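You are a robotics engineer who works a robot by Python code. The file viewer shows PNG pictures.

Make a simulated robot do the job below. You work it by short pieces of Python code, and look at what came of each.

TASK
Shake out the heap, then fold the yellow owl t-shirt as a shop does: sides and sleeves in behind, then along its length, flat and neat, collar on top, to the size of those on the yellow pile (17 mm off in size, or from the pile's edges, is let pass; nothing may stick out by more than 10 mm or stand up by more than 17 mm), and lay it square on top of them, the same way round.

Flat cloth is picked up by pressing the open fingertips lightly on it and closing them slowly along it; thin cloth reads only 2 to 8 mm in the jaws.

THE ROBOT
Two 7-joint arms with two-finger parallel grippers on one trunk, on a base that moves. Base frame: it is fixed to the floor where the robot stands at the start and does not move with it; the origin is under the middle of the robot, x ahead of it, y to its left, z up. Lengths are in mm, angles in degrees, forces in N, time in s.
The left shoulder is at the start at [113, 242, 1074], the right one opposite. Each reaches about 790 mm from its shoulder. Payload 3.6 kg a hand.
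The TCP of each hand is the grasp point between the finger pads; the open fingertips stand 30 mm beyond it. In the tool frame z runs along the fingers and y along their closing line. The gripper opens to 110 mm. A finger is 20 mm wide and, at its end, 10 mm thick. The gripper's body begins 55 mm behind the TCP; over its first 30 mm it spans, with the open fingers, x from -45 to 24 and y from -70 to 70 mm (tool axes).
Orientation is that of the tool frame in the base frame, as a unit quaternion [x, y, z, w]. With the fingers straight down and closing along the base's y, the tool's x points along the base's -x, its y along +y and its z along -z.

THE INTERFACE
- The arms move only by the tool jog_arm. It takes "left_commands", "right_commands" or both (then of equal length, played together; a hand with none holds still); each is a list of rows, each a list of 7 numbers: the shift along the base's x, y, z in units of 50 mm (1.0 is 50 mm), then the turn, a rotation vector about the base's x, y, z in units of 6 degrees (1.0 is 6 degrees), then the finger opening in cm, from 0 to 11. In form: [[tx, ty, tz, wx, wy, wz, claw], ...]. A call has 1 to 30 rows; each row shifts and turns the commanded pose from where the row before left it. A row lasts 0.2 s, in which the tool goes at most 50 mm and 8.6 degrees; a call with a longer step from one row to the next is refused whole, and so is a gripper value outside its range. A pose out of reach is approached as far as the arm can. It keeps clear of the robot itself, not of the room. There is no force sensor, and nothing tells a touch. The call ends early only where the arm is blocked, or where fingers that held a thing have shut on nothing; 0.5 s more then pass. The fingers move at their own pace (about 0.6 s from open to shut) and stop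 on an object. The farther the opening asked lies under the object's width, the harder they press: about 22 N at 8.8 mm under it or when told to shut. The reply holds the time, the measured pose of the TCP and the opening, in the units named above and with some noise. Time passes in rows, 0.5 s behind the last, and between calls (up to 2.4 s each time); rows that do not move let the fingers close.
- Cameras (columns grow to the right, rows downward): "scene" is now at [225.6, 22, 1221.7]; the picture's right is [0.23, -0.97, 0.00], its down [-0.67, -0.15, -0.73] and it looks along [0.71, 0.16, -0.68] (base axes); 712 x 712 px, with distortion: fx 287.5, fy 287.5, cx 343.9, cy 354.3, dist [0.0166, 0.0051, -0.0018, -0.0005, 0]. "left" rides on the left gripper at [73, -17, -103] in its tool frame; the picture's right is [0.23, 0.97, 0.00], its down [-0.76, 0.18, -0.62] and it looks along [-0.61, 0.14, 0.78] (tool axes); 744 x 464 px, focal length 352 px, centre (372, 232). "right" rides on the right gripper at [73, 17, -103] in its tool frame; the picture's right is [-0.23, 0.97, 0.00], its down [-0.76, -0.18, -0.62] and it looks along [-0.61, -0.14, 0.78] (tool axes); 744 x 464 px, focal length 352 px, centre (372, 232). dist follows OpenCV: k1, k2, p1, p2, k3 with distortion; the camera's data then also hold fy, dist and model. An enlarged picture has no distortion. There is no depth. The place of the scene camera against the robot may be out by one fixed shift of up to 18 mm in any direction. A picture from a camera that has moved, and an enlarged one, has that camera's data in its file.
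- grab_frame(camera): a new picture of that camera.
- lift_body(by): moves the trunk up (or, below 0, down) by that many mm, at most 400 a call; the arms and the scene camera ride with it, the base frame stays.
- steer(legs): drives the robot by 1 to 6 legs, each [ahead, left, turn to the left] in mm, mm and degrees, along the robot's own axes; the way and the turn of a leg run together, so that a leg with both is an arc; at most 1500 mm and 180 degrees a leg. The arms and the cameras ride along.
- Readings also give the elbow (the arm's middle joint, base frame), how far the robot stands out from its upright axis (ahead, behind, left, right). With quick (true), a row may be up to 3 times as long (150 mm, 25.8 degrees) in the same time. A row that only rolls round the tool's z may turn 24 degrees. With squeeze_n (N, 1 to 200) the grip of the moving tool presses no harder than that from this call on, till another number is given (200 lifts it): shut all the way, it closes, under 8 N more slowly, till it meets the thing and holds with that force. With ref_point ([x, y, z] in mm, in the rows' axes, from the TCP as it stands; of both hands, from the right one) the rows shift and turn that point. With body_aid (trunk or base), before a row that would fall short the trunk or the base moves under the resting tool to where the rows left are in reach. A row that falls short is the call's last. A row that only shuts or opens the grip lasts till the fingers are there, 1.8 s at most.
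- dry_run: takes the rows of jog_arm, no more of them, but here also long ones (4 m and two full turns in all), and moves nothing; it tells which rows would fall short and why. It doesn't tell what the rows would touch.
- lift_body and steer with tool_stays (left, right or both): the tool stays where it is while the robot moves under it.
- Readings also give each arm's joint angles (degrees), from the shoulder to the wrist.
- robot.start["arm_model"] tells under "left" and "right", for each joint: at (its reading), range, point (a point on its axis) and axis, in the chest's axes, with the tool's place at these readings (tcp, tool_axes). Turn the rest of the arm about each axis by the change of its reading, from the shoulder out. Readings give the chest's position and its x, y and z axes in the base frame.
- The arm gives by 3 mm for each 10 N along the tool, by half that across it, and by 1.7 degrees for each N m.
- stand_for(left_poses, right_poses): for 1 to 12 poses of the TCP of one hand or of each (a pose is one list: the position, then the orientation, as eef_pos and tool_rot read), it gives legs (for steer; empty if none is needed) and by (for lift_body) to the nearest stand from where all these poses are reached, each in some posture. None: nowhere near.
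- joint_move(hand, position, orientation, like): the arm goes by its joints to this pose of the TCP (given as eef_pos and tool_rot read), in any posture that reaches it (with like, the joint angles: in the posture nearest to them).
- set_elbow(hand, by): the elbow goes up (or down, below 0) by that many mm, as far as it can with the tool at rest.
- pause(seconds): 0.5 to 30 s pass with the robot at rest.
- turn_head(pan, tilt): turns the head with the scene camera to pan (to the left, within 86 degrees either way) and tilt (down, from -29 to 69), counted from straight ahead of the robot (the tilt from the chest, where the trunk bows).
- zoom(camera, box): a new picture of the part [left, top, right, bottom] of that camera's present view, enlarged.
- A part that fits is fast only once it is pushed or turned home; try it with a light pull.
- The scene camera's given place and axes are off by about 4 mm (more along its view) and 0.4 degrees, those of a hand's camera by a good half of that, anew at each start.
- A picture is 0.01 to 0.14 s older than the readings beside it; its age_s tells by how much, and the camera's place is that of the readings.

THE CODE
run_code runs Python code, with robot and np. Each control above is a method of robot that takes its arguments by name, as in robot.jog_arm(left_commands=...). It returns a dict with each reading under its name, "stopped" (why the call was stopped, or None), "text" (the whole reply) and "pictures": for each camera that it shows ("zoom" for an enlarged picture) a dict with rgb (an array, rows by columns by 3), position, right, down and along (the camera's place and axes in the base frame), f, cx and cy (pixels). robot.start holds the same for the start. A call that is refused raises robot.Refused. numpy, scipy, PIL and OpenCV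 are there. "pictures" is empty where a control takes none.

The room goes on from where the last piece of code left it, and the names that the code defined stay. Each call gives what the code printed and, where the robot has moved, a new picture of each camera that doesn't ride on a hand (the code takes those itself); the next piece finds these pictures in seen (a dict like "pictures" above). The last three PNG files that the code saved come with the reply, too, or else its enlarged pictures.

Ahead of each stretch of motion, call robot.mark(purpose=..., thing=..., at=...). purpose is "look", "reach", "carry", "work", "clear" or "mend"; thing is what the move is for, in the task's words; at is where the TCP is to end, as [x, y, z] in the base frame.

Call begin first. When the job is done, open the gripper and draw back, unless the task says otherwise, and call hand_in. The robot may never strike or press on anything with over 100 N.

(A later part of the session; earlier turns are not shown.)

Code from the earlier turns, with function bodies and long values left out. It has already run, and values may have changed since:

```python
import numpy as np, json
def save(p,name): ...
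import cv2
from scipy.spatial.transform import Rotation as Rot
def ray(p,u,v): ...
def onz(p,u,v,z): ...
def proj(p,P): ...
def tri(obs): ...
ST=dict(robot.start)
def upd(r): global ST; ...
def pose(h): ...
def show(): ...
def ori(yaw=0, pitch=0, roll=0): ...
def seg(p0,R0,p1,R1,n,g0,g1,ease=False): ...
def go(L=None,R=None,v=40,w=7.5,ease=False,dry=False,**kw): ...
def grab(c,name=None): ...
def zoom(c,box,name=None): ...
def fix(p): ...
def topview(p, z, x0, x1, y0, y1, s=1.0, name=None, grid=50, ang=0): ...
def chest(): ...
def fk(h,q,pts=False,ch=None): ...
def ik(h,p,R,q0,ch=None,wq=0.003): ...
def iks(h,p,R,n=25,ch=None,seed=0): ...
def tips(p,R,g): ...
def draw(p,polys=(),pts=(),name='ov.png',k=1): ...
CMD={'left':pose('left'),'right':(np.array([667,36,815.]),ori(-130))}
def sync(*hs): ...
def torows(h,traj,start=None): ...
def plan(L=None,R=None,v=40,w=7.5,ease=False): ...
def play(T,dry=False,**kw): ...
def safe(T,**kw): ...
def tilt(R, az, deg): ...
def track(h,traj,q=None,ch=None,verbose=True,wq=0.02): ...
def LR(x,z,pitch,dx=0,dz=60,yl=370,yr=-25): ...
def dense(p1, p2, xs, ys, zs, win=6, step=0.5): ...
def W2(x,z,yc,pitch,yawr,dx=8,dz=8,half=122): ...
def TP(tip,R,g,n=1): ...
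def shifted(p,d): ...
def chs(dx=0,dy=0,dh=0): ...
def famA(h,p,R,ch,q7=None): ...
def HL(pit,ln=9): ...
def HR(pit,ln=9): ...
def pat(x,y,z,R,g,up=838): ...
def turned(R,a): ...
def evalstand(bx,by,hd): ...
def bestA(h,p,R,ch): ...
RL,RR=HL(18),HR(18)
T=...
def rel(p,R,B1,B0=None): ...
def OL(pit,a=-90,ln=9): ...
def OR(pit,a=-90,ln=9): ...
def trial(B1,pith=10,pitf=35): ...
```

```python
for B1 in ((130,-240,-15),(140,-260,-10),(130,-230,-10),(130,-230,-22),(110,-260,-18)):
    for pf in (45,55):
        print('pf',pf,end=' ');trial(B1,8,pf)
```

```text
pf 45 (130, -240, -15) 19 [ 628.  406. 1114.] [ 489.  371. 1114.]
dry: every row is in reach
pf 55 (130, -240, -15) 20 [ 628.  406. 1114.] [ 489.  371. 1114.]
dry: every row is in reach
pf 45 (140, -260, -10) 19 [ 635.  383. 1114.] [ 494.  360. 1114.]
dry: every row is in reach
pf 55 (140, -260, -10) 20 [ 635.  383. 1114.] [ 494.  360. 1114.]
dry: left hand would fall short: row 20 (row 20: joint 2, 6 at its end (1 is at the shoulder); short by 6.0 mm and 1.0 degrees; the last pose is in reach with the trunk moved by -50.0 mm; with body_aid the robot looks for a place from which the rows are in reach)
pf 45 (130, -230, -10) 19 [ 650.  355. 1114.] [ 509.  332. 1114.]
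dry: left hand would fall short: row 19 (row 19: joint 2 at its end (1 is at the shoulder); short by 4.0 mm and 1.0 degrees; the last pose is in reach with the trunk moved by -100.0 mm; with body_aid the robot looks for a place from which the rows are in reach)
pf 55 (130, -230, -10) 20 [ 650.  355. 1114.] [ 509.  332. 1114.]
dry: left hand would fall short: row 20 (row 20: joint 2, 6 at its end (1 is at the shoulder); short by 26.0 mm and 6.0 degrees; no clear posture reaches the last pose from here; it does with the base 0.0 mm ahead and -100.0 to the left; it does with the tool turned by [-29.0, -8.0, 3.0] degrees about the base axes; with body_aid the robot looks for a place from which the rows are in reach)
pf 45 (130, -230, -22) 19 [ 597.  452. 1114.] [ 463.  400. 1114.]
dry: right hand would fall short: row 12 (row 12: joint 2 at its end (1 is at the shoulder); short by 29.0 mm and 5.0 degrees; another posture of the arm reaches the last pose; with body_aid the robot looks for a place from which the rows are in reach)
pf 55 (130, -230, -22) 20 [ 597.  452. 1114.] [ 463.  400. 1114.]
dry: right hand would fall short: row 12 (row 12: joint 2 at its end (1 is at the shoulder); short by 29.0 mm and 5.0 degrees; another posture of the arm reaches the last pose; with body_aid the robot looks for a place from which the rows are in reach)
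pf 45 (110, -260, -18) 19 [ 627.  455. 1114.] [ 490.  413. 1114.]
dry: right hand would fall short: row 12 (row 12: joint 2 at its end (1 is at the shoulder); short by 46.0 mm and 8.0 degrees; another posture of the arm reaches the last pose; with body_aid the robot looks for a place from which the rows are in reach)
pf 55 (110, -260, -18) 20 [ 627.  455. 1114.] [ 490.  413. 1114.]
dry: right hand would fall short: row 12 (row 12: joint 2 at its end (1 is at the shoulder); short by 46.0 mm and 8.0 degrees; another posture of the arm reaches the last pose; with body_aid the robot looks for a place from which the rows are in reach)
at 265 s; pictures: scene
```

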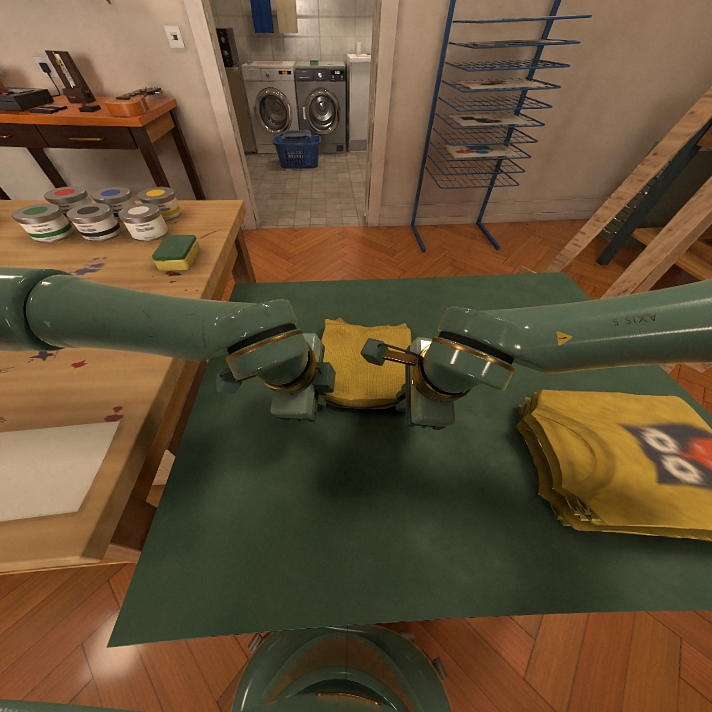

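```python
robot.mark(purpose='carry',thing='folded yellow owl t-shirt, to the yellow pile',at=[506,-110,1115])
T=plan(L=[TP([650,216,808],HL(18),0,2),TP([672,216,880],HL(18),0,3),TP([700,216,970],HL(10),0,4),TP([700,216,1050],HL(0),0,4),TP([690,216,1085],HL(0),0,3)],
       R=[TP([656,74,811],HR(18),0,2),TP([678,74,883],HR(18),0,3),TP([706,74,973],HR(10),0,4),TP([706,74,1053],HR(0),0,4),TP([696,74,1088],HR(0),0,3)])
safe(T);show()
pl=grab('left','l.png'); pr=grab('right','r.png'); zs=zoom('scene',[230,160,500,430],'zs.png')
```

```text
dry: every row is in reach
left [ 690.2  220.3 1114.7] z [-0.   -0.15 -0.99] y [ 1. -0. -0.] w 7.8 elb [543.9, 480.9, 1209.0] q [131.8, 23.7, -86.3, 82.5, -105.3, 122.6, 112.0]
right [ 696.4   69.2 1117.7] z [ 0.    0.15 -0.99] y [ 1. -0.  0.] w 6.8 elb [529.1, -186.0, 1234.2] q [137.6, 21.1, -95.6, 79.0, -95.2, 115.4, -68.7]
t 268.3 base [162.2, 148.4, -0.8] chest [257.9, 143.0, 1079.1] head [5.0, 48.0]
at 269 s; pictures: scene, l.png, r.png, zs.png
```

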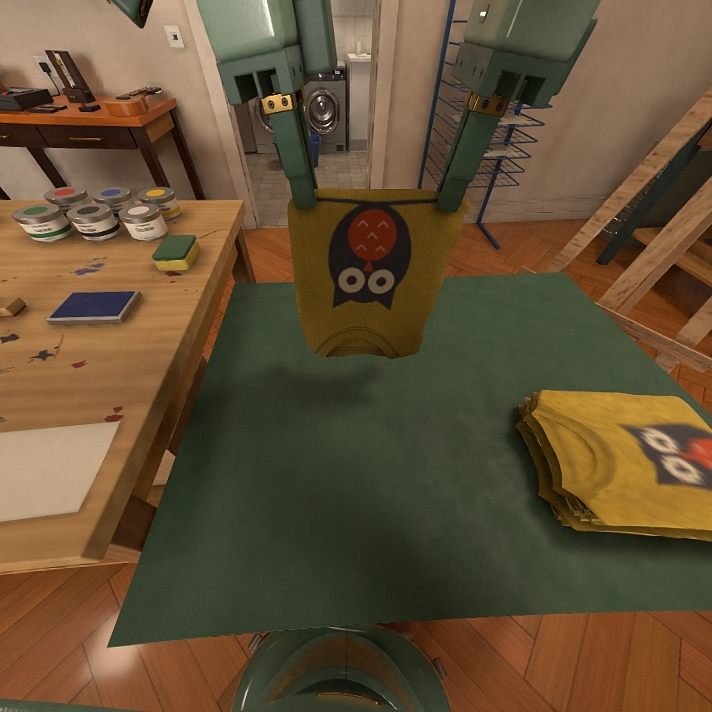

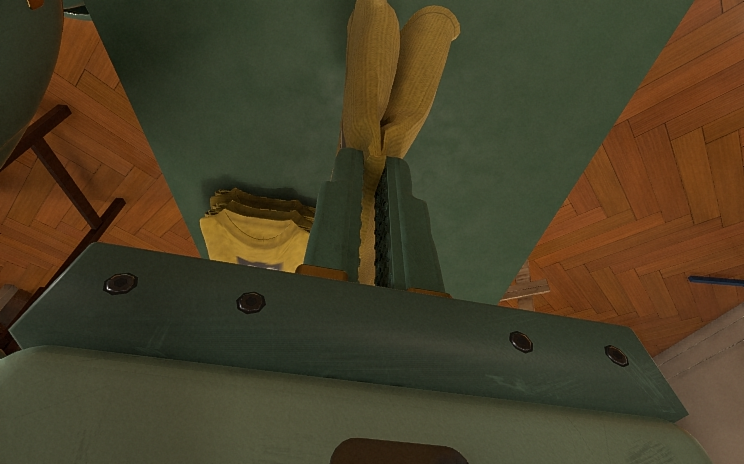

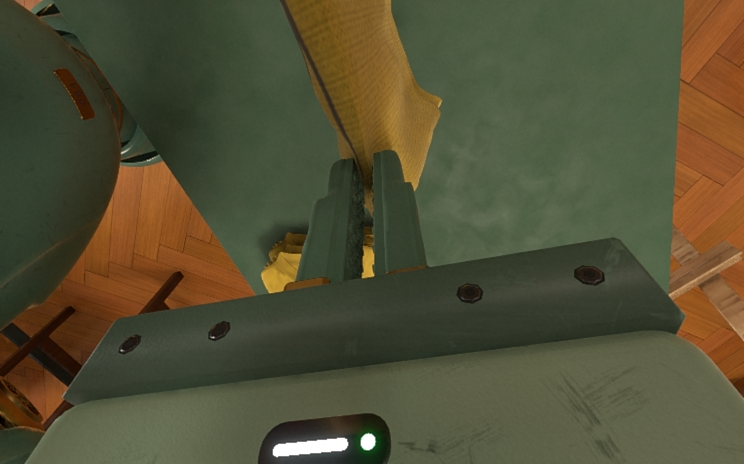

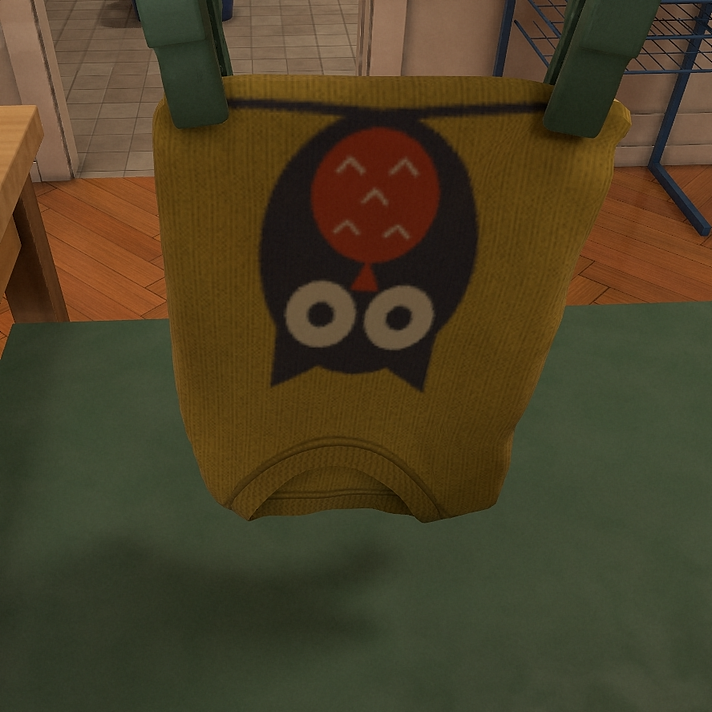

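```python
ps=grab('scene')
print('feet',[onz(pl,u,v,30).round() for u,v in((66,107),(122,201),(30,135),(100,228))],[onz(pr,u,v,30).round() for u,v in((180,274),(70,310),(5,365),(20,380))])
def onx(p,u,v,x):
    o,d=ray(p,u,v);return o+d*(x-o[0])/d[0]
zf=fix(zs)
for nm,(u,v) in dict(ctL=(250,521),ctR=(427,523),shL=(205,495),shR=(497,503),foldL=(158,100),foldR=(630,115),fold=(390,77),tipL=(200,126),tipR=(572,136),eL=(176,380),eR=(545,360)).items():
    print(nm,[onx(zf,u,v,x).round() for x in (675,690)])
zl=zoom('left',[280,0,520,200],'zl.png'); zr=zoom('right',[250,0,500,230],'zr.png')
import os,glob
print(sorted(glob.glob('*.png'),key=os.path.getmtime))
```

```text
feet [array([-323., -573.,   30.]), array([ -255., -1034.,    30.]), array([-514., -741.,   30.]), array([ -422., -1268.,    30.])] [array([-342., -570.,   30.]), array([-963., -654.,   30.]), array([-1570.,  -925.,    30.]), array([-1578., -1046.,    30.])]
ctL [array([675., 203., 868.]), array([690., 205., 851.])]
ctR [array([675.,  99., 876.]), array([690.,  97., 859.])]
shL [array([675., 227., 888.]), array([690., 231., 872.])]
shR [array([675.,  63., 896.]), array([690.,  59., 880.])]
foldL [array([ 675.,  225., 1100.]), array([ 690.,  229., 1095.])]
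foldR [array([ 675.,   55., 1100.]), array([ 690.,   51., 1095.])]
fold [array([ 675.,  141., 1110.]), array([ 690.,  141., 1105.])]
tipL [array([ 675.,  210., 1092.]), array([ 690.,  213., 1086.])]
tipR [array([ 675.,   74., 1092.]), array([ 690.,   70., 1086.])]
eL [array([675., 234., 971.]), array([690., 238., 959.])]
eR [array([675.,  60., 993.]), array([690.,  55., 982.])]
['pile_a.png', 'pile_b.png', 'sleeve.png', 'heap.png', 'pile.png', 'ov.png', 'ov2.png', 'z.png', 'c.png', 'tl.png', 'tr.png', 'top.png', 'left.png', 'right.png', 'b.png', 'zl2.png', 'a.png', 'top2.png', 'hands.png', 't2.png', 's.png', 'l.png', 'r.png', 'zs.png', 'zl.png', 'zr.png']
at 269 s; pictures: zl.png, zr.png
```

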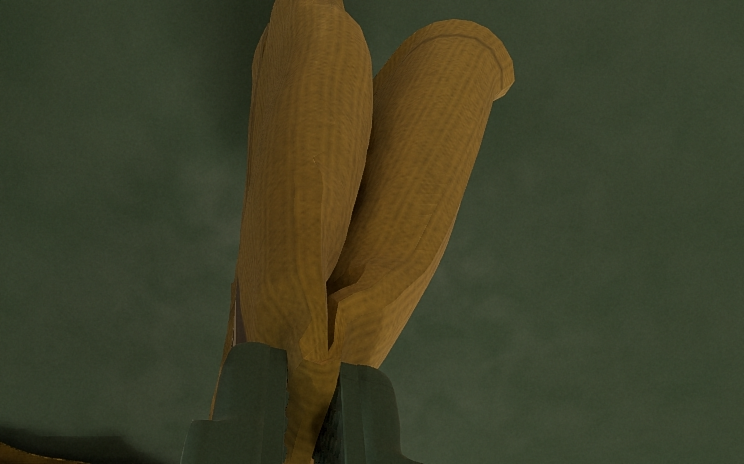

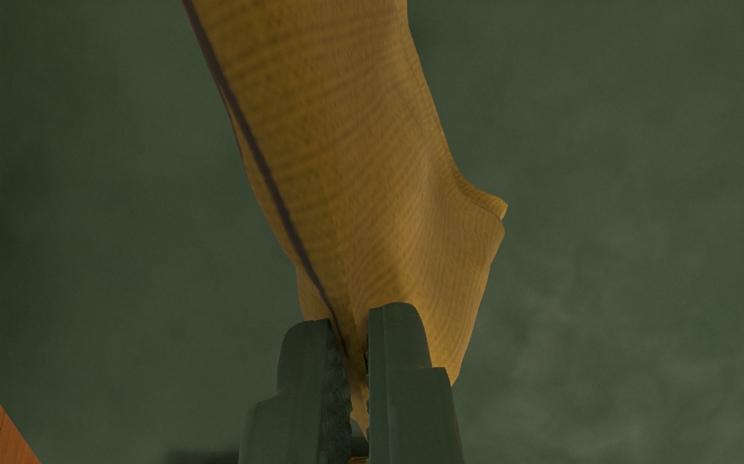

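```python
def pair(c,a,pit,half=69,dl=(0,0,0),dr=(0,0,0),n=1,g=0,ln=9):
    u=Rot.from_euler('z',a,degrees=True).apply([0,1,0]);c=np.array(c,float)
    return TP(c+half*u+dl,OL(pit,a,ln),g,n),TP(c-half*u+dr,OR(pit,a,ln),g,n)
L=[];Rr=[]
N=16
for k in range(1,N+1):
    s=k/N;e=s*s*(3-2*s)*0.6+0.4*s
    c=np.array([693,145,1086.5])*(1-e)+np.array([606,130,1098])*e
    l,r=pair(c,-88*e,15*e,half=71*(1-e)+68*e,dl=np.array([-3,0,-1.5])*(1-e)+np.array([0,2,-1.5])*e,dr=np.array([3,0,1.5])*(1-e)+np.array([0,-2,1.5])*e)
    L.append(l);Rr.append(r)
T=plan(L=L,R=Rr,w=8.4);print(len(T['left']))
safe(T);show()
pl=grab('left','l.png'); pr=grab('right','r.png')
```

```text
16
dry: every row is in reach
left [ 679.2  126.2 1125. ] z [-0.17  0.25 -0.95] y [ 0.04 -0.97 -0.26] w 7.4 elb [514.9, 286.2, 1252.9] q [145.0, -13.3, -118.1, 43.9, -101.6, 150.1, -8.7]
right [ 533.2  117.7 1127.7] z [ 0.15  0.26 -0.95] y [ 0.04 -0.97 -0.26] w 4.7 elb [511.1, -214.1, 1244.0] q [139.8, 26.3, -77.4, 115.6, -91.5, 102.6, 62.6]
t 272.9 base [162.2, 148.4, -0.8] chest [258.1, 142.9, 1077.6] head [5.0, 48.0]
at 273 s; pictures: scene, l.png, r.png
```

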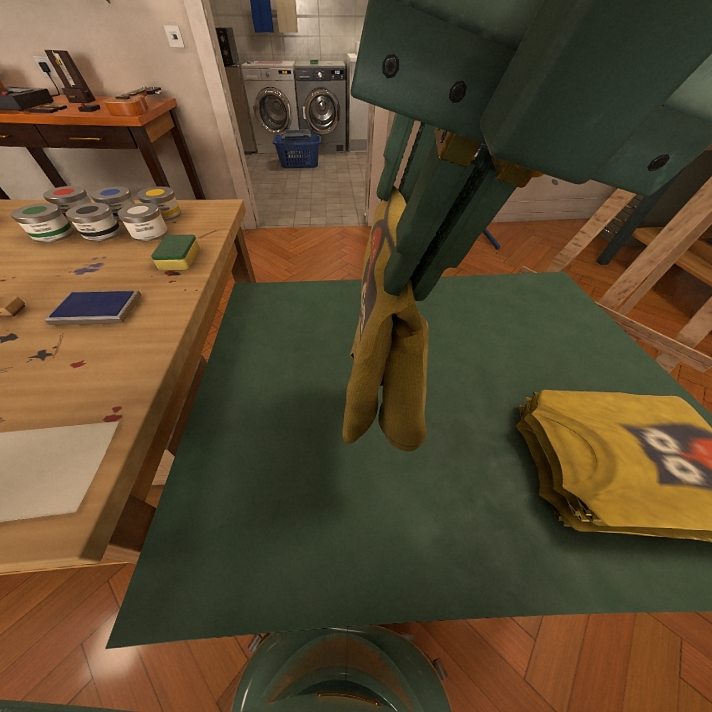

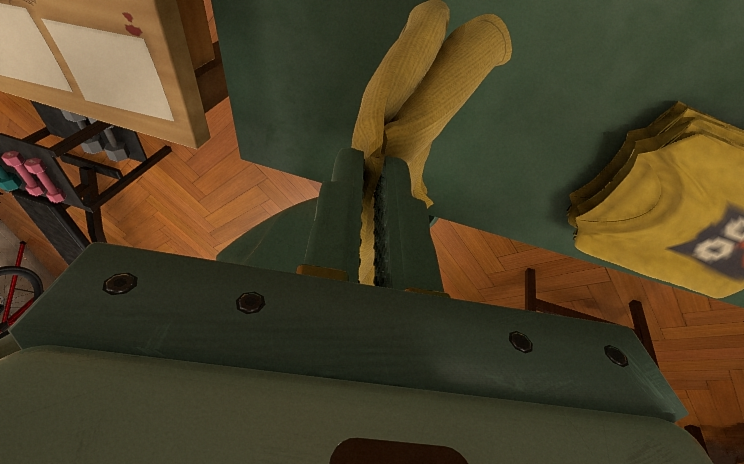

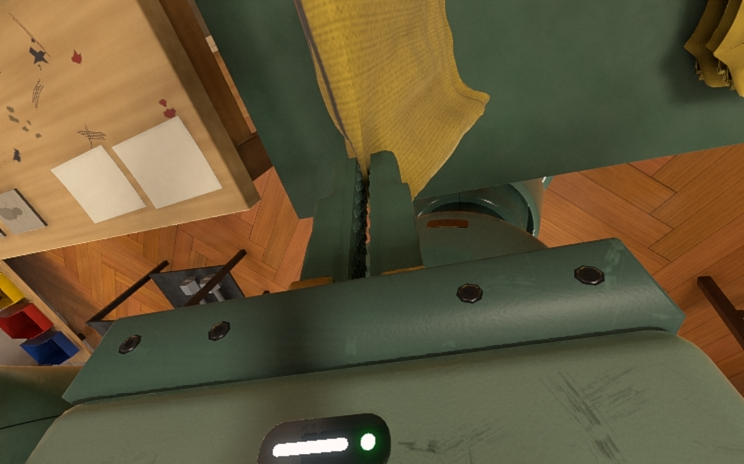

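```python
zr=zoom('right',[270,90,480,250],'zr.png'); zl=zoom('left',[290,100,500,260],'zl.png'); zs=zoom('scene',[320,170,480,370],'zs.png')
for i in range(4):
    r=robot.grab_frame(camera='right');print({k:v for k,v in r.items() if 'open' in k or 'claw' in k or 'grip' in k})
print([k for k in ST])
```

```text
{}
{}
{}
{}
['stopped', 'text', 't', 'left_eef_pos', 'left_tool_rot', 'left_width', 'left_joint angles', 'left_elbow', 'right_eef_pos', 'right_tool_rot', 'right_width', 'right_joint angles', 'right_elbow', 'trunk travel left (down, up)', 'robot x, y, heading', 'stands out', 'chest position', 'chest axes', 'head pan, tilt', 'pictures', 'arm_model', 'right hand out of reach, approached as far as the arm can', "right joints allow a turn about the tool's z of", "left joints allow a turn about the tool's z of"]
at 274 s; pictures: zr.png, zl.png, zs.png
```

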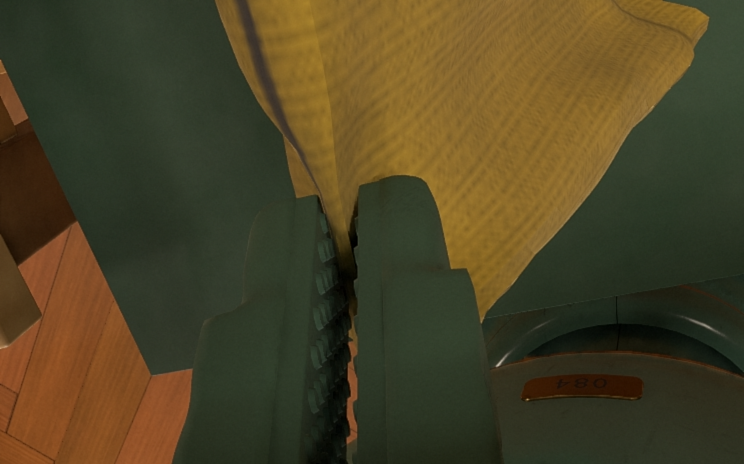

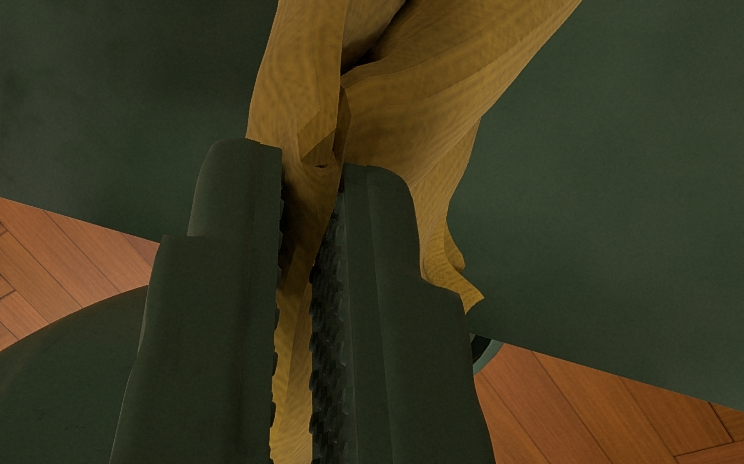

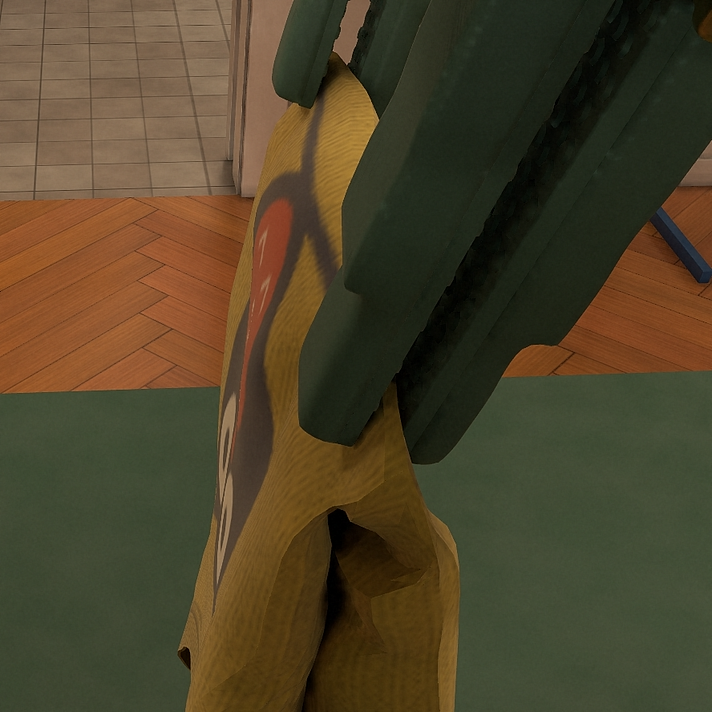

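```python
zr0,zs0=zr,zs
r=upd(robot.pause(seconds=0.5));print(r['t'],r['left_width'],r['right_width'])
zr=zoom('right',[270,90,480,250],'zr.png'); zs=zoom('scene',[320,170,480,370],'zs.png')
def flow(a,b,pts,w=30):
    A=cv2.cvtColor(a['rgb'],cv2.COLOR_RGB2GRAY).astype(np.float32);B=cv2.cvtColor(b['rgb'],cv2.COLOR_RGB2GRAY).astype(np.float32)
    return [np.round(cv2.phaseCorrelate(A[v-w:v+w,u-w:u+w].copy(),B[v-w:v+w,u-w:u+w].copy(),cv2.createHanningWindow((2*w,2*w),cv2.CV_32F))[0],1) for u,v in pts]
print(flow(zs0,zs,[(345,510),(390,410),(320,430),(290,190)]),flow(zr0,zr,[(290,130),(400,180),(680,40)]))
```

```text
274.5 7.4 4.7
[array([ 0.1, -0. ]), array([-0.1,  0.1]), array([ 0.1, -0.1]), array([0. , 0.1])] [array([-0.1, -0.1]), array([ 0.2, -0. ]), array([1.2, 0.8])]
at 274 s; pictures: scene, zr.png, zs.png
```

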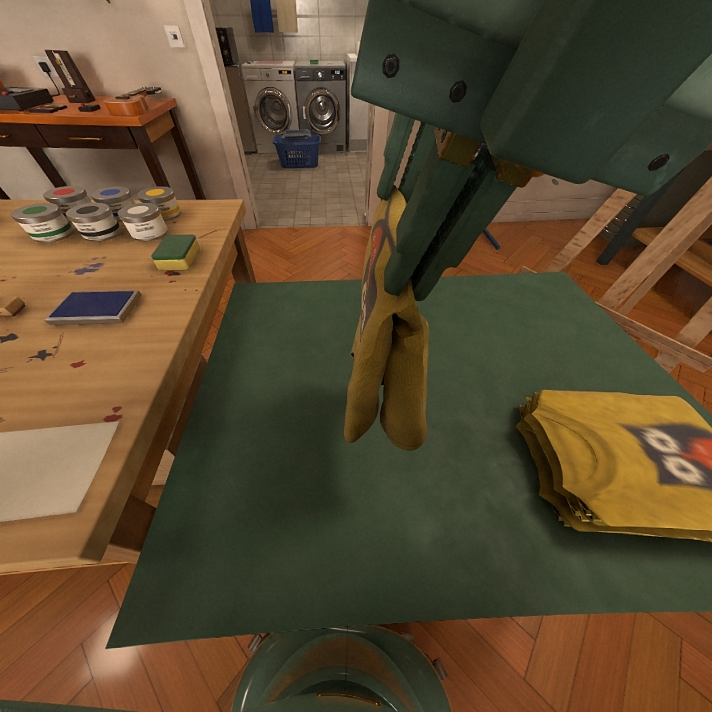

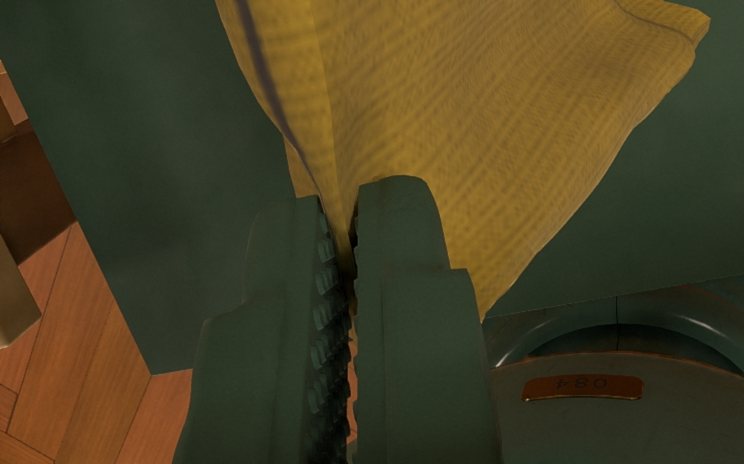

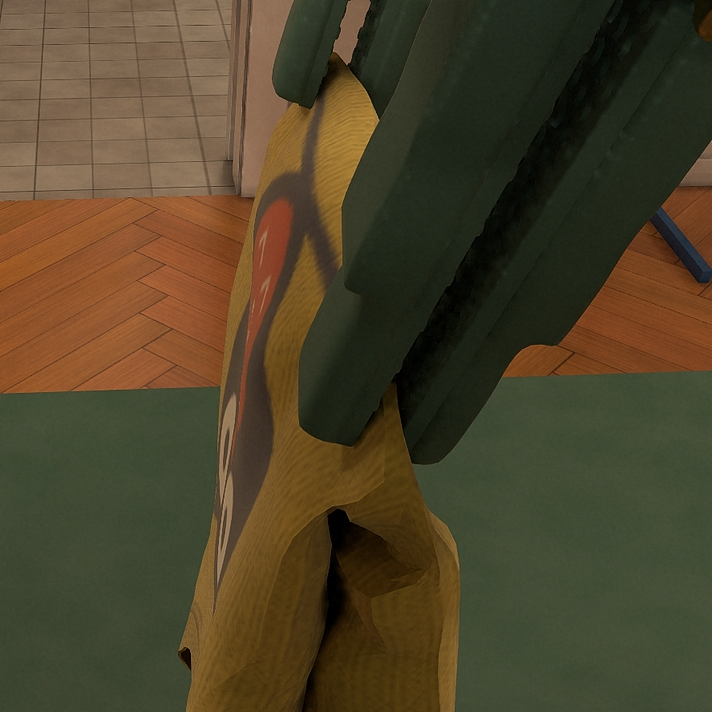

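```python
r=upd(robot.steer(legs=[[-28,-220,0]]));print(r['stopped']);sync('left','right');show()
ps=grab('scene');pl=grab('left','l.png'); pr=grab('right','r.png')
B0=ST['robot x, y, heading']
def trial2(B1,pitf=50):
    L=[];Rr=[]
    for s in (0.33,0.66,1):
        B=np.array(B0)*(1-s)+np.array(B1)*s
        for h,W in(('left',L),('right',Rr)):
            p,R=rel(*CMD[h],B);W.append((p,R,0,1))
    for (y,z,pit) in ((-90,1050,20),(-150,1030,25),(-240,930,35),(-305,855,pitf)):
        p,R=rel([640,y,z],OL(pit,-88),B1);L.append(TP(p,R,0))
        p,R=rel([504,y,z],OR(pit,-88),B1);Rr.append(TP(p,R,0))
    T=plan(L=L,R=Rr,v=40,w=8);print(B1,pitf,len(T['left']),end=' ');return play(T,dry=True)
for B1 in ((130,-240,-15),(140,-245,-14),(135,-250,-15)):
    trial2(B1,55)
```

```text
None
left [ 649.8  -94.3 1124.8] z [-0.17  0.25 -0.95] y [ 0.03 -0.97 -0.26] w 7.4 elb [485.0, 64.0, 1252.9] q [145.0, -13.3, -118.2, 43.8, -101.6, 150.1, -9.1]
right [ 503.9 -103.3 1128.3] z [ 0.15  0.26 -0.95] y [ 0.04 -0.96 -0.26] w 4.7 elb [482.1, -435.0, 1243.9] q [139.8, 26.3, -77.5, 115.5, -91.5, 102.7, 62.5]
t 276.9 base [134.0, -80.2, -0.4] chest [228.3, -79.5, 1077.5] head [5.0, 48.0]
(130, -240, -15) 55 20 dry: left hand would fall short: row 20 (row 20: joint 2, 6 at its end (1 is at the shoulder); short by 9.0 mm and 2.0 degrees; the last pose is in reach with the trunk moved by -100.0 mm; with body_aid the robot looks for a place from which the rows are in reach)
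(140, -245, -14) 55 20 dry: left hand would fall short: row 20 (row 20: joint 2, 6 at its end (1 is at the shoulder); short by 6.0 mm and 1.0 degrees; the last pose is in reach with the trunk moved by -100.0 mm; with body_aid the robot looks for a place from which the rows are in reach)
(135, -250, -15) 55 20 dry: every row is in reach
at 278 s; pictures: scene, l.png, r.png
```

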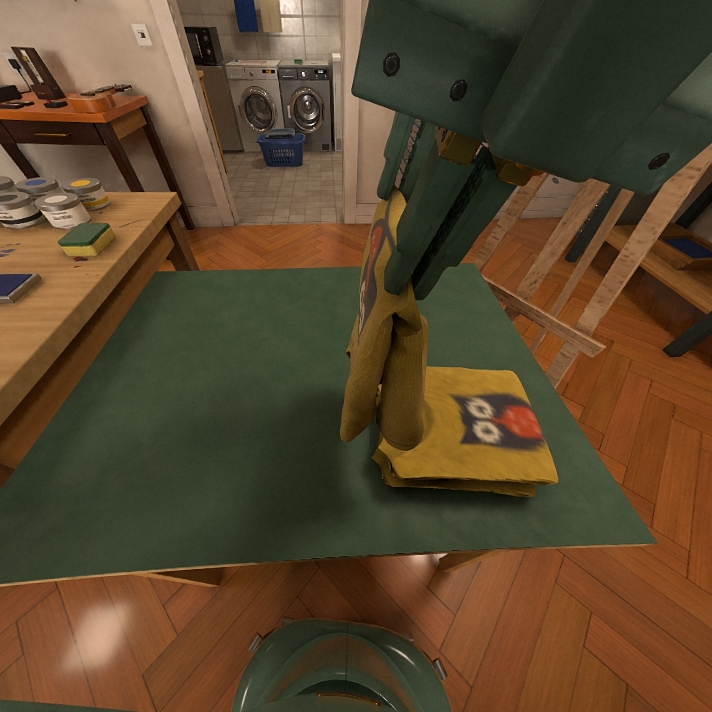

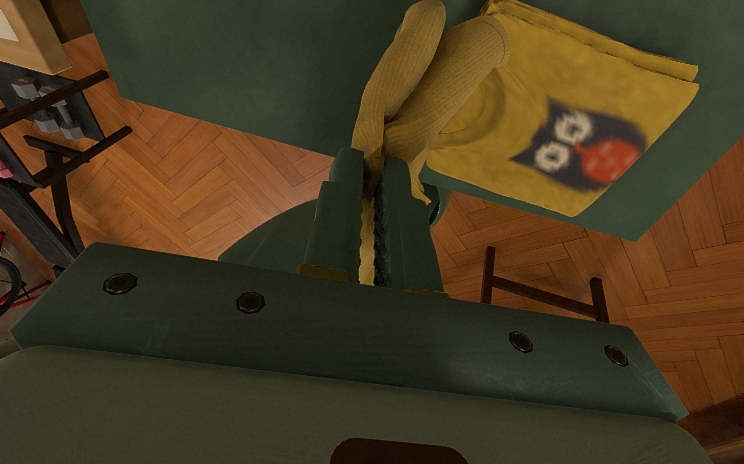

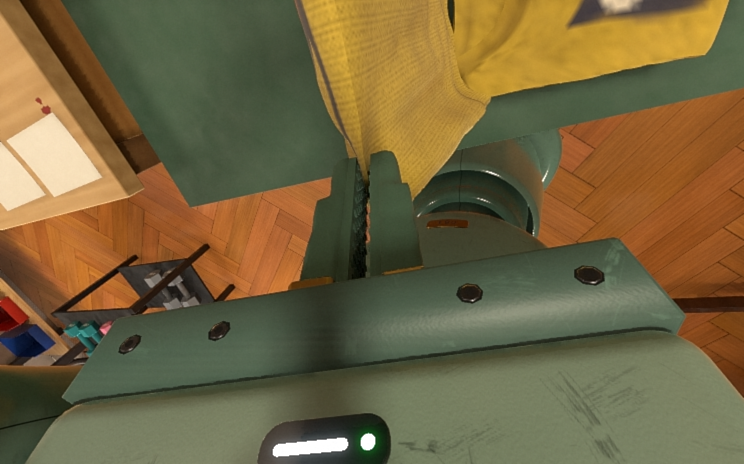

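```python
psA,plA,prA=grab('scene'),grab('left'),grab('right')
zsA=zoom('scene',[325,290,575,540],'zs.png'); zlA=zoom('left',[370,0,720,230],'zl.png'); zrA=zoom('right',[400,0,744,215],'zr.png')
```

```text
at 278 s; pictures: zs.png, zl.png, zr.png
```

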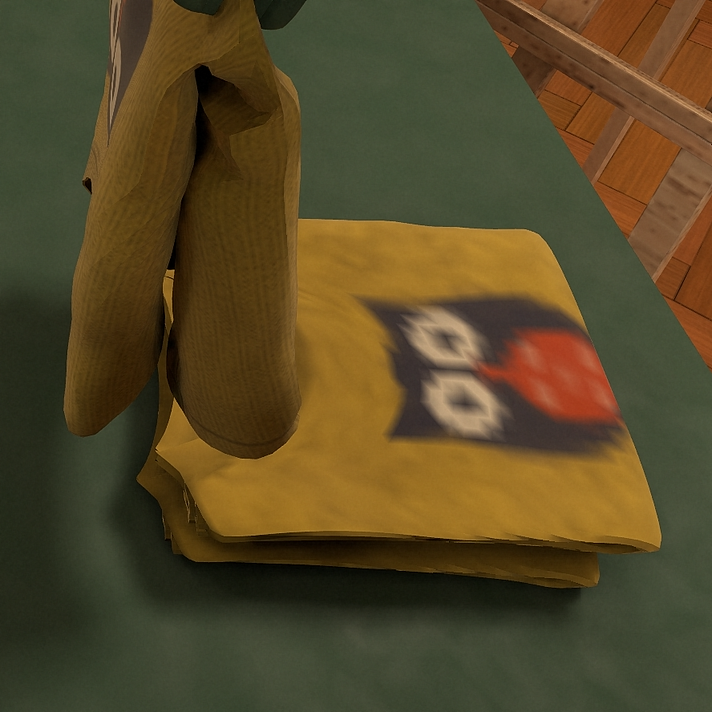

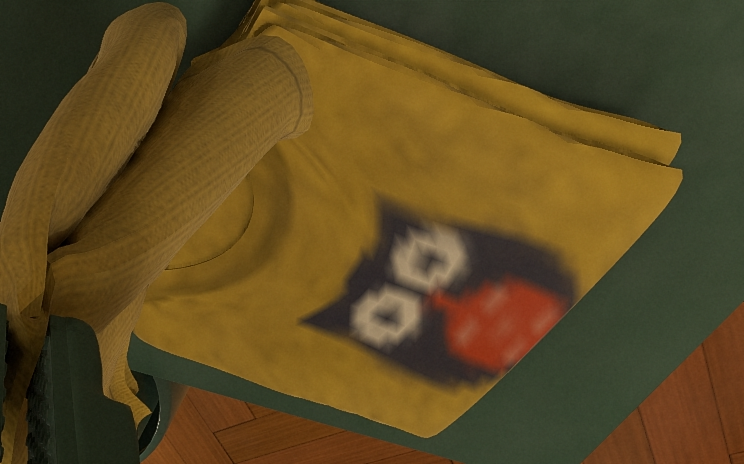

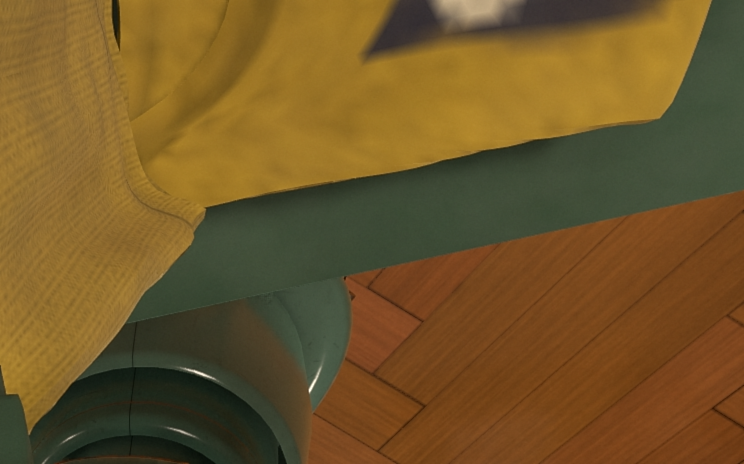

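```python
zf=fix(zsA)
print('scene corners',[onz(zf,u,v,842).round(1) for u,v in((661,547),(531,231),(213,537),(156,451))])
print('left corners',[onz(zlA,u,v,842).round(1) for u,v in((430,437),(683,172),(135,335),(268,25))])
print('right corners',[onz(zrA,u,v,842).round(1) for u,v in((662,119),(205,208))])
print('ear near',tri([(zf,386,436),(zrA,364,58)]),tri([(zf,386,436),(zlA,299,321)]),'ear far',tri([(zf,354,297),(zlA,377,192)]))
print('fold near',tri([(zf,661,545),(zrA,662,119)]),tri([(zf,661,545),(zlA,430,437)]),'fold far',tri([(zf,531,231),(zlA,683,172)]))
print('hem corner',tri([(zf,298,418),(zrA,200,220)]),tri([(zf,298,418),(zlA,150,412)]))
for z in (870,885,900):
    print(z,'H near',[onz(zf,u,v,z).round() for u,v in((298,418),(250,457),(185,420))],'C',onz(zf,82,435,z).round(),'Hfar',[onz(zlA,u,v,z).round() for u,v in((312,100),(272,37),(165,3))])
for h in('left','right'):
    p,R=pose(h);print(h,(p+30*R.as_matrix()[:,2]).round(1))
```

```text
scene corners [array([ 492.8, -319.3,  842. ]), array([ 665.1, -316.1,  842. ]), array([ 481.2, -129.4,  842. ]), array([ 517.7, -104.9,  842. ])]
left corners [array([ 505.9, -311.3,  842. ]), array([ 672.6, -307.9,  842. ]), array([ 493.4, -125.6,  842. ]), array([ 665.9, -119.9,  842. ])]
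right corners [array([ 493.1, -309.4,  842. ]), array([ 483., -143.,  842.])]
ear near (array([ 532.3, -207. ,  846.9]), [3.0, 3.0]) (array([ 537.7, -211.4,  833.9]), [3.3, 3.3]) ear far (array([ 616.6, -208. ,  834.1]), [4.0, 4.0])
fold near (array([ 492.3, -311. ,  848. ]), [4.1, 4.1]) (array([ 497.4, -322.1,  831.1]), [4.1, 4.1]) fold far (array([ 670.5, -316.6,  834.2]), [3.9, 3.9])
hem corner (array([ 495.7, -145. ,  929.6]), [3.1, 3.1]) (array([ 501. , -148.3,  917. ]), [3.1, 3.1])
870 H near [array([ 525., -164.,  870.]), array([ 506., -142.,  870.]), array([ 520., -115.,  870.])] C [510. -71. 870.] Hfar [array([ 653., -149.,  870.]), array([ 668., -122.,  870.]), array([665., -76., 870.])]
885 H near [array([ 518., -160.,  885.]), array([ 499., -139.,  885.]), array([ 513., -113.,  885.])] C [503. -71. 885.] Hfar [array([ 656., -147.,  885.]), array([ 671., -121.,  885.]), array([668., -77., 885.])]
900 H near [array([ 510., -156.,  900.]), array([ 492., -136.,  900.]), array([ 505., -111.,  900.])] C [496. -71. 900.] Hfar [array([ 660., -144.,  900.]), array([ 674., -120.,  900.]), array([671., -78., 900.])]
left [ 644.8  -86.8 1096.2]
right [ 508.3  -95.4 1099.7]
at 278 s; pictures: none, as the robot has not moved
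```

```python
r=upd(robot.steer(legs=[[10,-170,-14.5]],tool_stays='both'));print(r['stopped']);print(r['text'][:600]);sync('left','right');show()
ps=grab('scene');pl=grab('left','l.png'); pr=grab('right','r.png')
```

```text
None
t: 283.0
left_eef_pos: [649.1, -95.9, 1124.3]
left_tool_rot: [0.988, 0.027, -0.081, -0.129]
left_width: 7.4
left_joint angles: [159.0, 37.8, -125.7, 90.6, -106.8, 142.9, 1.9]
left_elbow: [497.1, 78.9, 1273.2]
right_eef_pos: [503.1, -105.3, 1127.7]
right_tool_rot: [0.988, 0.013, 0.076, -0.134]
right_width: 4.7
right_joint angles: [143.7, -21.2, -78.4, 69.6, -91.5, 98.1, 51.1]
right_elbow: [414.1, -432.9, 1252.0]
trunk travel left (down, up): [-191.0, 572.0]
robot x, y, heading: [119.6, -252.1, -14.8]
stands out: [590.0, 300.0, 490.0, 310.0]
chest position: [212.7, -275.0, 1077.3]
chest axes: [[
left [ 649.1  -95.9 1124.3] z [-0.17  0.25 -0.95] y [ 0.03 -0.97 -0.26] w 7.4 elb [497.1, 78.9, 1273.2] q [159.0, 37.8, -125.7, 90.6, -106.8, 142.9, 1.9]
right [ 503.1 -105.3 1127.7] z [ 0.15  0.27 -0.95] y [ 0.05 -0.96 -0.26] w 4.7 elb [414.1, -432.9, 1252.0] q [143.7, -21.2, -78.4, 69.6, -91.5, 98.1, 51.1]
t 283.0 base [119.6, -252.1, -14.8] chest [212.7, -275.0, 1077.3] head [5.0, 48.0]
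at 283 s; pictures: scene, l.png, r.png
```

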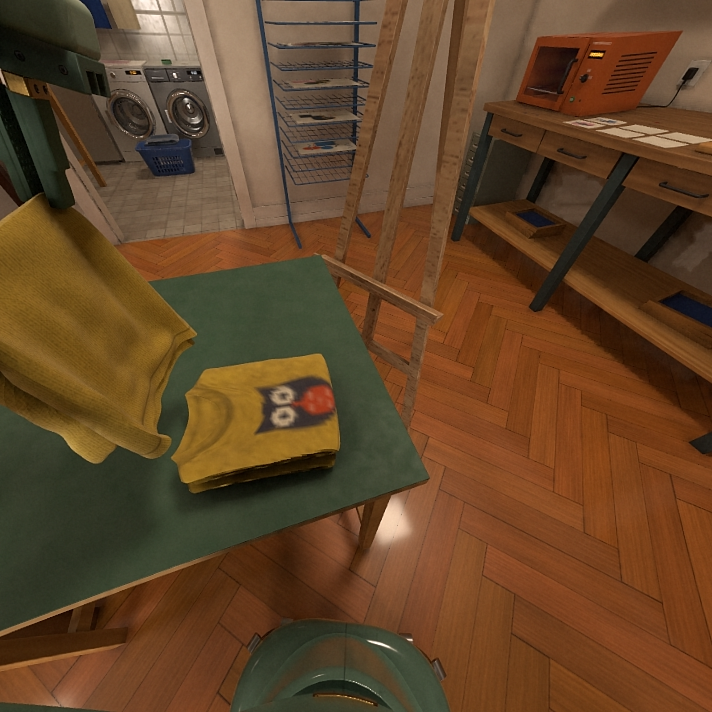

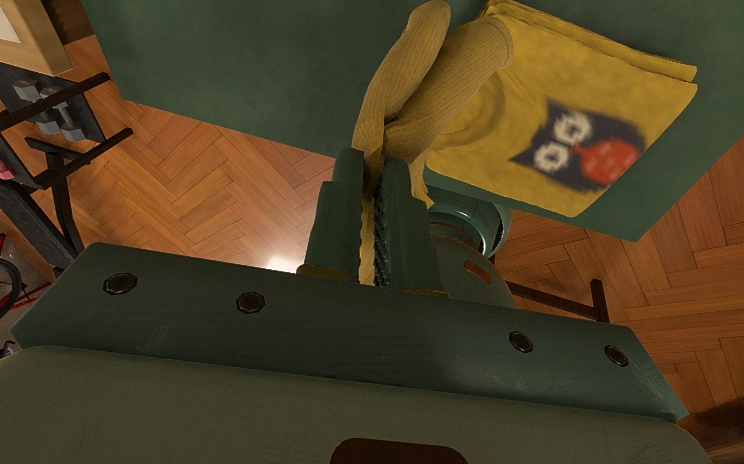

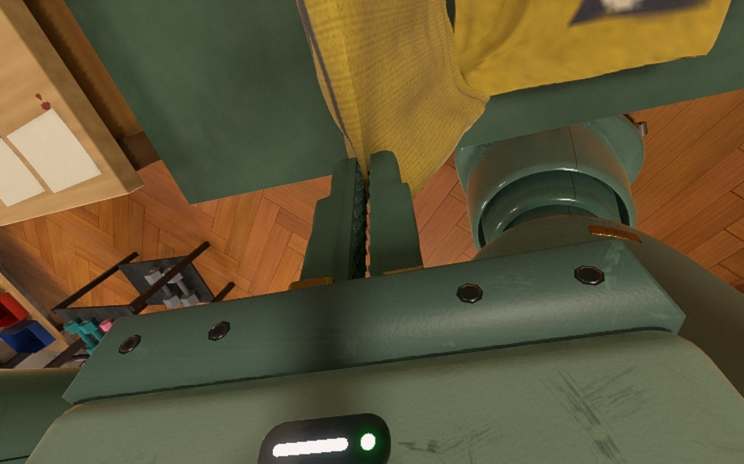

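```python
psB=grab('scene');zsB=zoom('scene',[50,300,250,500],'zs.png');zsB2=zoom('scene',[160,325,360,525],'zs2.png');zsB3=zoom('scene',[0,120,260,480],'zs3.png')
plB,prB=grab('left'),grab('right')
```

```text
at 283 s; pictures: zs.png, zs2.png, zs3.png
```

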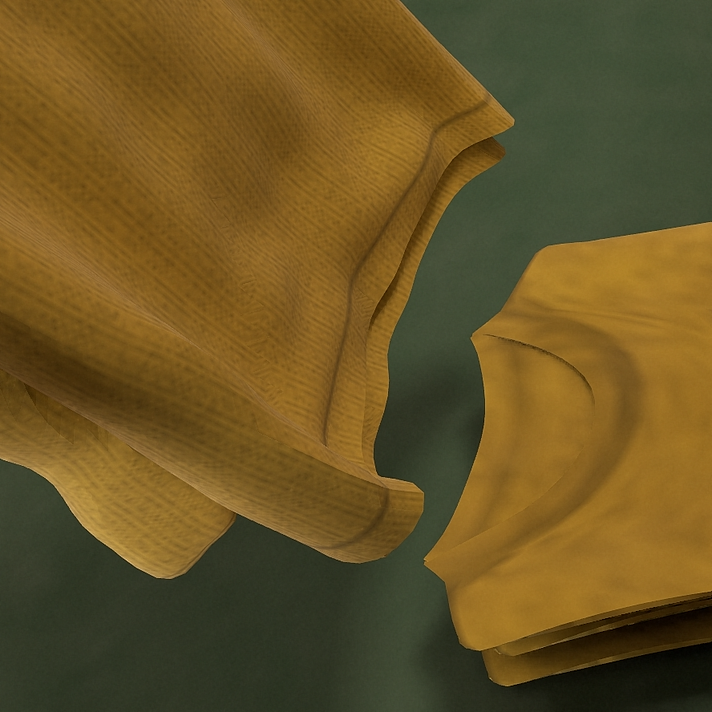

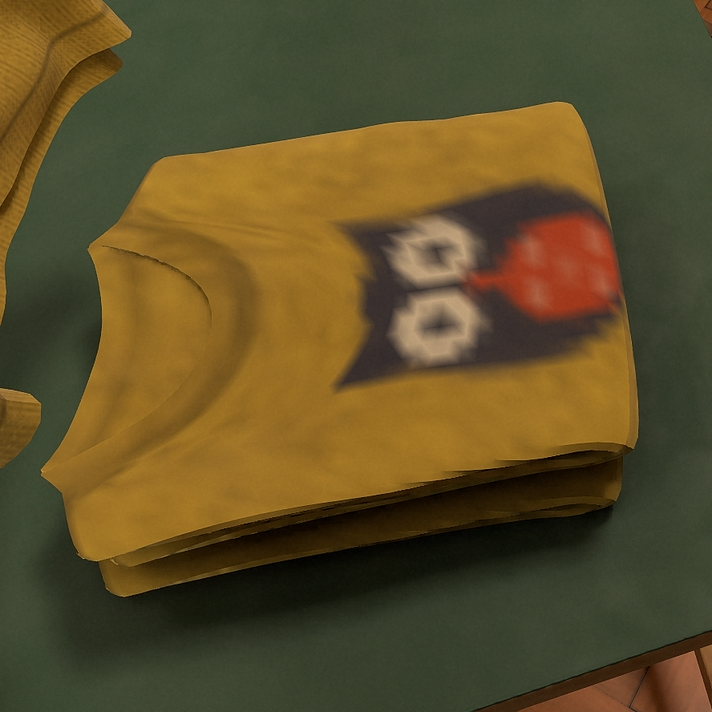

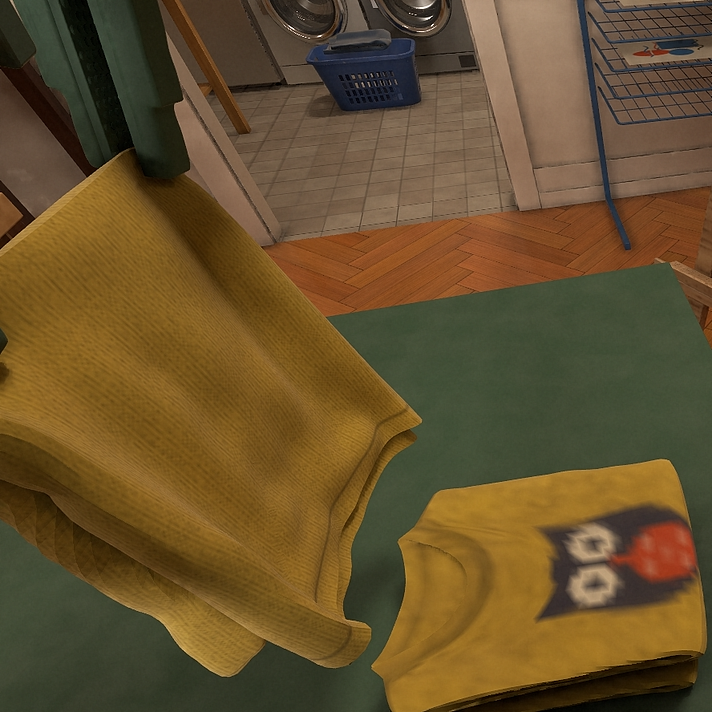

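```python
A,B,B2,B3=fix(zsA),fix(zsB),fix(zsB2),fix(zsB3)
for nm,a,b in (('tip near',(156,451),(41,474)),('sh near',(213,537),(88,560)),('fold near',(661,547),(636,445)),('fold far',(531,231),(570,104)),('ear n',(386,436),(333,388)),('ear f',(354,297),(336,223))):
    print(nm,tri([(A,*a),(B2,*b)]),onz(B2,*b,842).round(1))
print('tip far',onz(B2,88,250,842).round(1),'sh far',onz(B2,163,158,842).round(1))
for nm,a,b in (('C sh near',(82,435),(166,578)),('H near out',(298,418),(423,495)),('H near low',(250,457),(362,562))):
    print(nm,tri([(A,*a),(B,*b)]))
print('H far',tri([(B,514,124),(plB,512,50)]),tri([(B,514,124),(plB,505,62)]))
print('left tip seen',tri([(B3,168,177),(psA.copy() if 0 else fix(psA),402,200)]))
im=draw(B3,polys=list(tips(*pose('left'),7.4))+list(tips(*pose('right'),4.7)),name='ov.png')
```

```text
tip near (array([ 520.2, -105.4,  837.1]), [0.3, 0.3]) [ 518.1 -107.9  842. ]
sh near (array([ 483.2, -129.8,  840.4]), [1.4, 1.4]) [ 484.1 -130.4  842. ]
fold near (array([ 493.9, -321. ,  839.5]), [0.2, 0.2]) [ 493.  -320.9  842. ]
fold far (array([ 665.1, -316.2,  841.7]), [0.2, 0.2]) [ 664.7 -316.2  842. ]
ear n (array([ 532.9, -210.9,  844.4]), [0.3, 0.3]) [ 534.6 -210.3  842. ]
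ear f (array([ 611.3, -209. ,  843.1]), [0.5, 0.5]) [ 612.7 -208.7  842. ]
tip far [ 616.  -105.8  842. ] sh far [ 662.7 -129.7  842. ]
C sh near (array([491.6, -70.9, 909.4]), [0.4, 0.4])
H near out (array([ 495.8, -148.5,  927.8]), [0.2, 0.2])
H near low (array([ 482.6, -131.7,  919.9]), [0.4, 0.4])
H far (array([ 662.8, -142. ,  917. ]), [0.9, 0.9]) (array([ 656. , -142.8,  922.1]), [3.0, 3.0])
left tip seen (array([ 641.3, -102.6, 1100. ]), [1.8, 1.8])
at 283 s; pictures: ov.png
```

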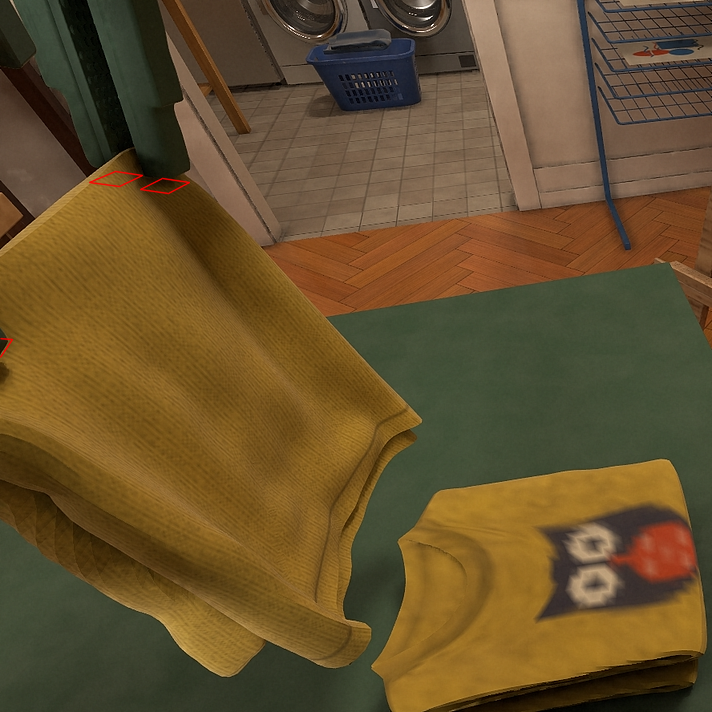

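```python
def tipof(h,cmd=True):
    p,R=CMD[h] if cmd else pose(h);return p+30*R.as_matrix()[:,2]
D=tipof('left')-tipof('right');print(D)
D=np.array([135.5,9,-3.6])
def both(path,a=-88):
    return dict(L=[TP(np.array(p[:3])+D,OL(p[3],a),0,p[4]) for p in path],R=[TP(p[:3],OR(p[3],a),0,p[4]) for p in path])
P1=[(505,-80,1075,17,2),(503,-64,1040,19,2),(503,-62,1016,20,2),(503,-75,1009,21,1),(503,-100,1009,22,2),(504,-140,1009,25,3),(505,-185,1000,30,3),(506,-225,981,35,3)]
P2=[(508,-262,947,41,3),(509,-290,905,47,3),(510,-303,875,51,2),(510,-309,861,52,2)]
play(plan(**both(P1+P2)),dry=True)
robot.mark(purpose='carry',thing='folded yellow owl t-shirt, onto the yellow pile',at=[506,-333,880])
safe(plan(**both(P1)));show()
pl=grab('left','l.png'); pr=grab('right','r.png');zs=zoom('scene',[110,250,390,530],'zs.png')
```

```text
[136.5891538    8.91289646  -3.43184033]
dry: every row is in reach
dry: every row is in reach
left [ 646.3 -232.2 1001.4] z [-0.17  0.56 -0.81] y [ 0.03 -0.82 -0.57] w 5.0 elb [563.2, -82.0, 1225.1] q [137.6, 10.6, -122.8, 81.8, -107.9, 139.2, 22.0]
right [ 501.6 -242.6 1005.2] z [ 0.13  0.57 -0.81] y [ 0.03 -0.82 -0.57] w 4.3 elb [431.9, -635.1, 1194.1] q [128.9, 14.8, -94.3, 118.6, -90.9, 53.3, 77.1]
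t 287.6 base [119.6, -252.0, -14.8] chest [212.8, -274.9, 1076.8] head [5.0, 48.0]
at 288 s; pictures: scene, l.png, r.png, zs.png
```

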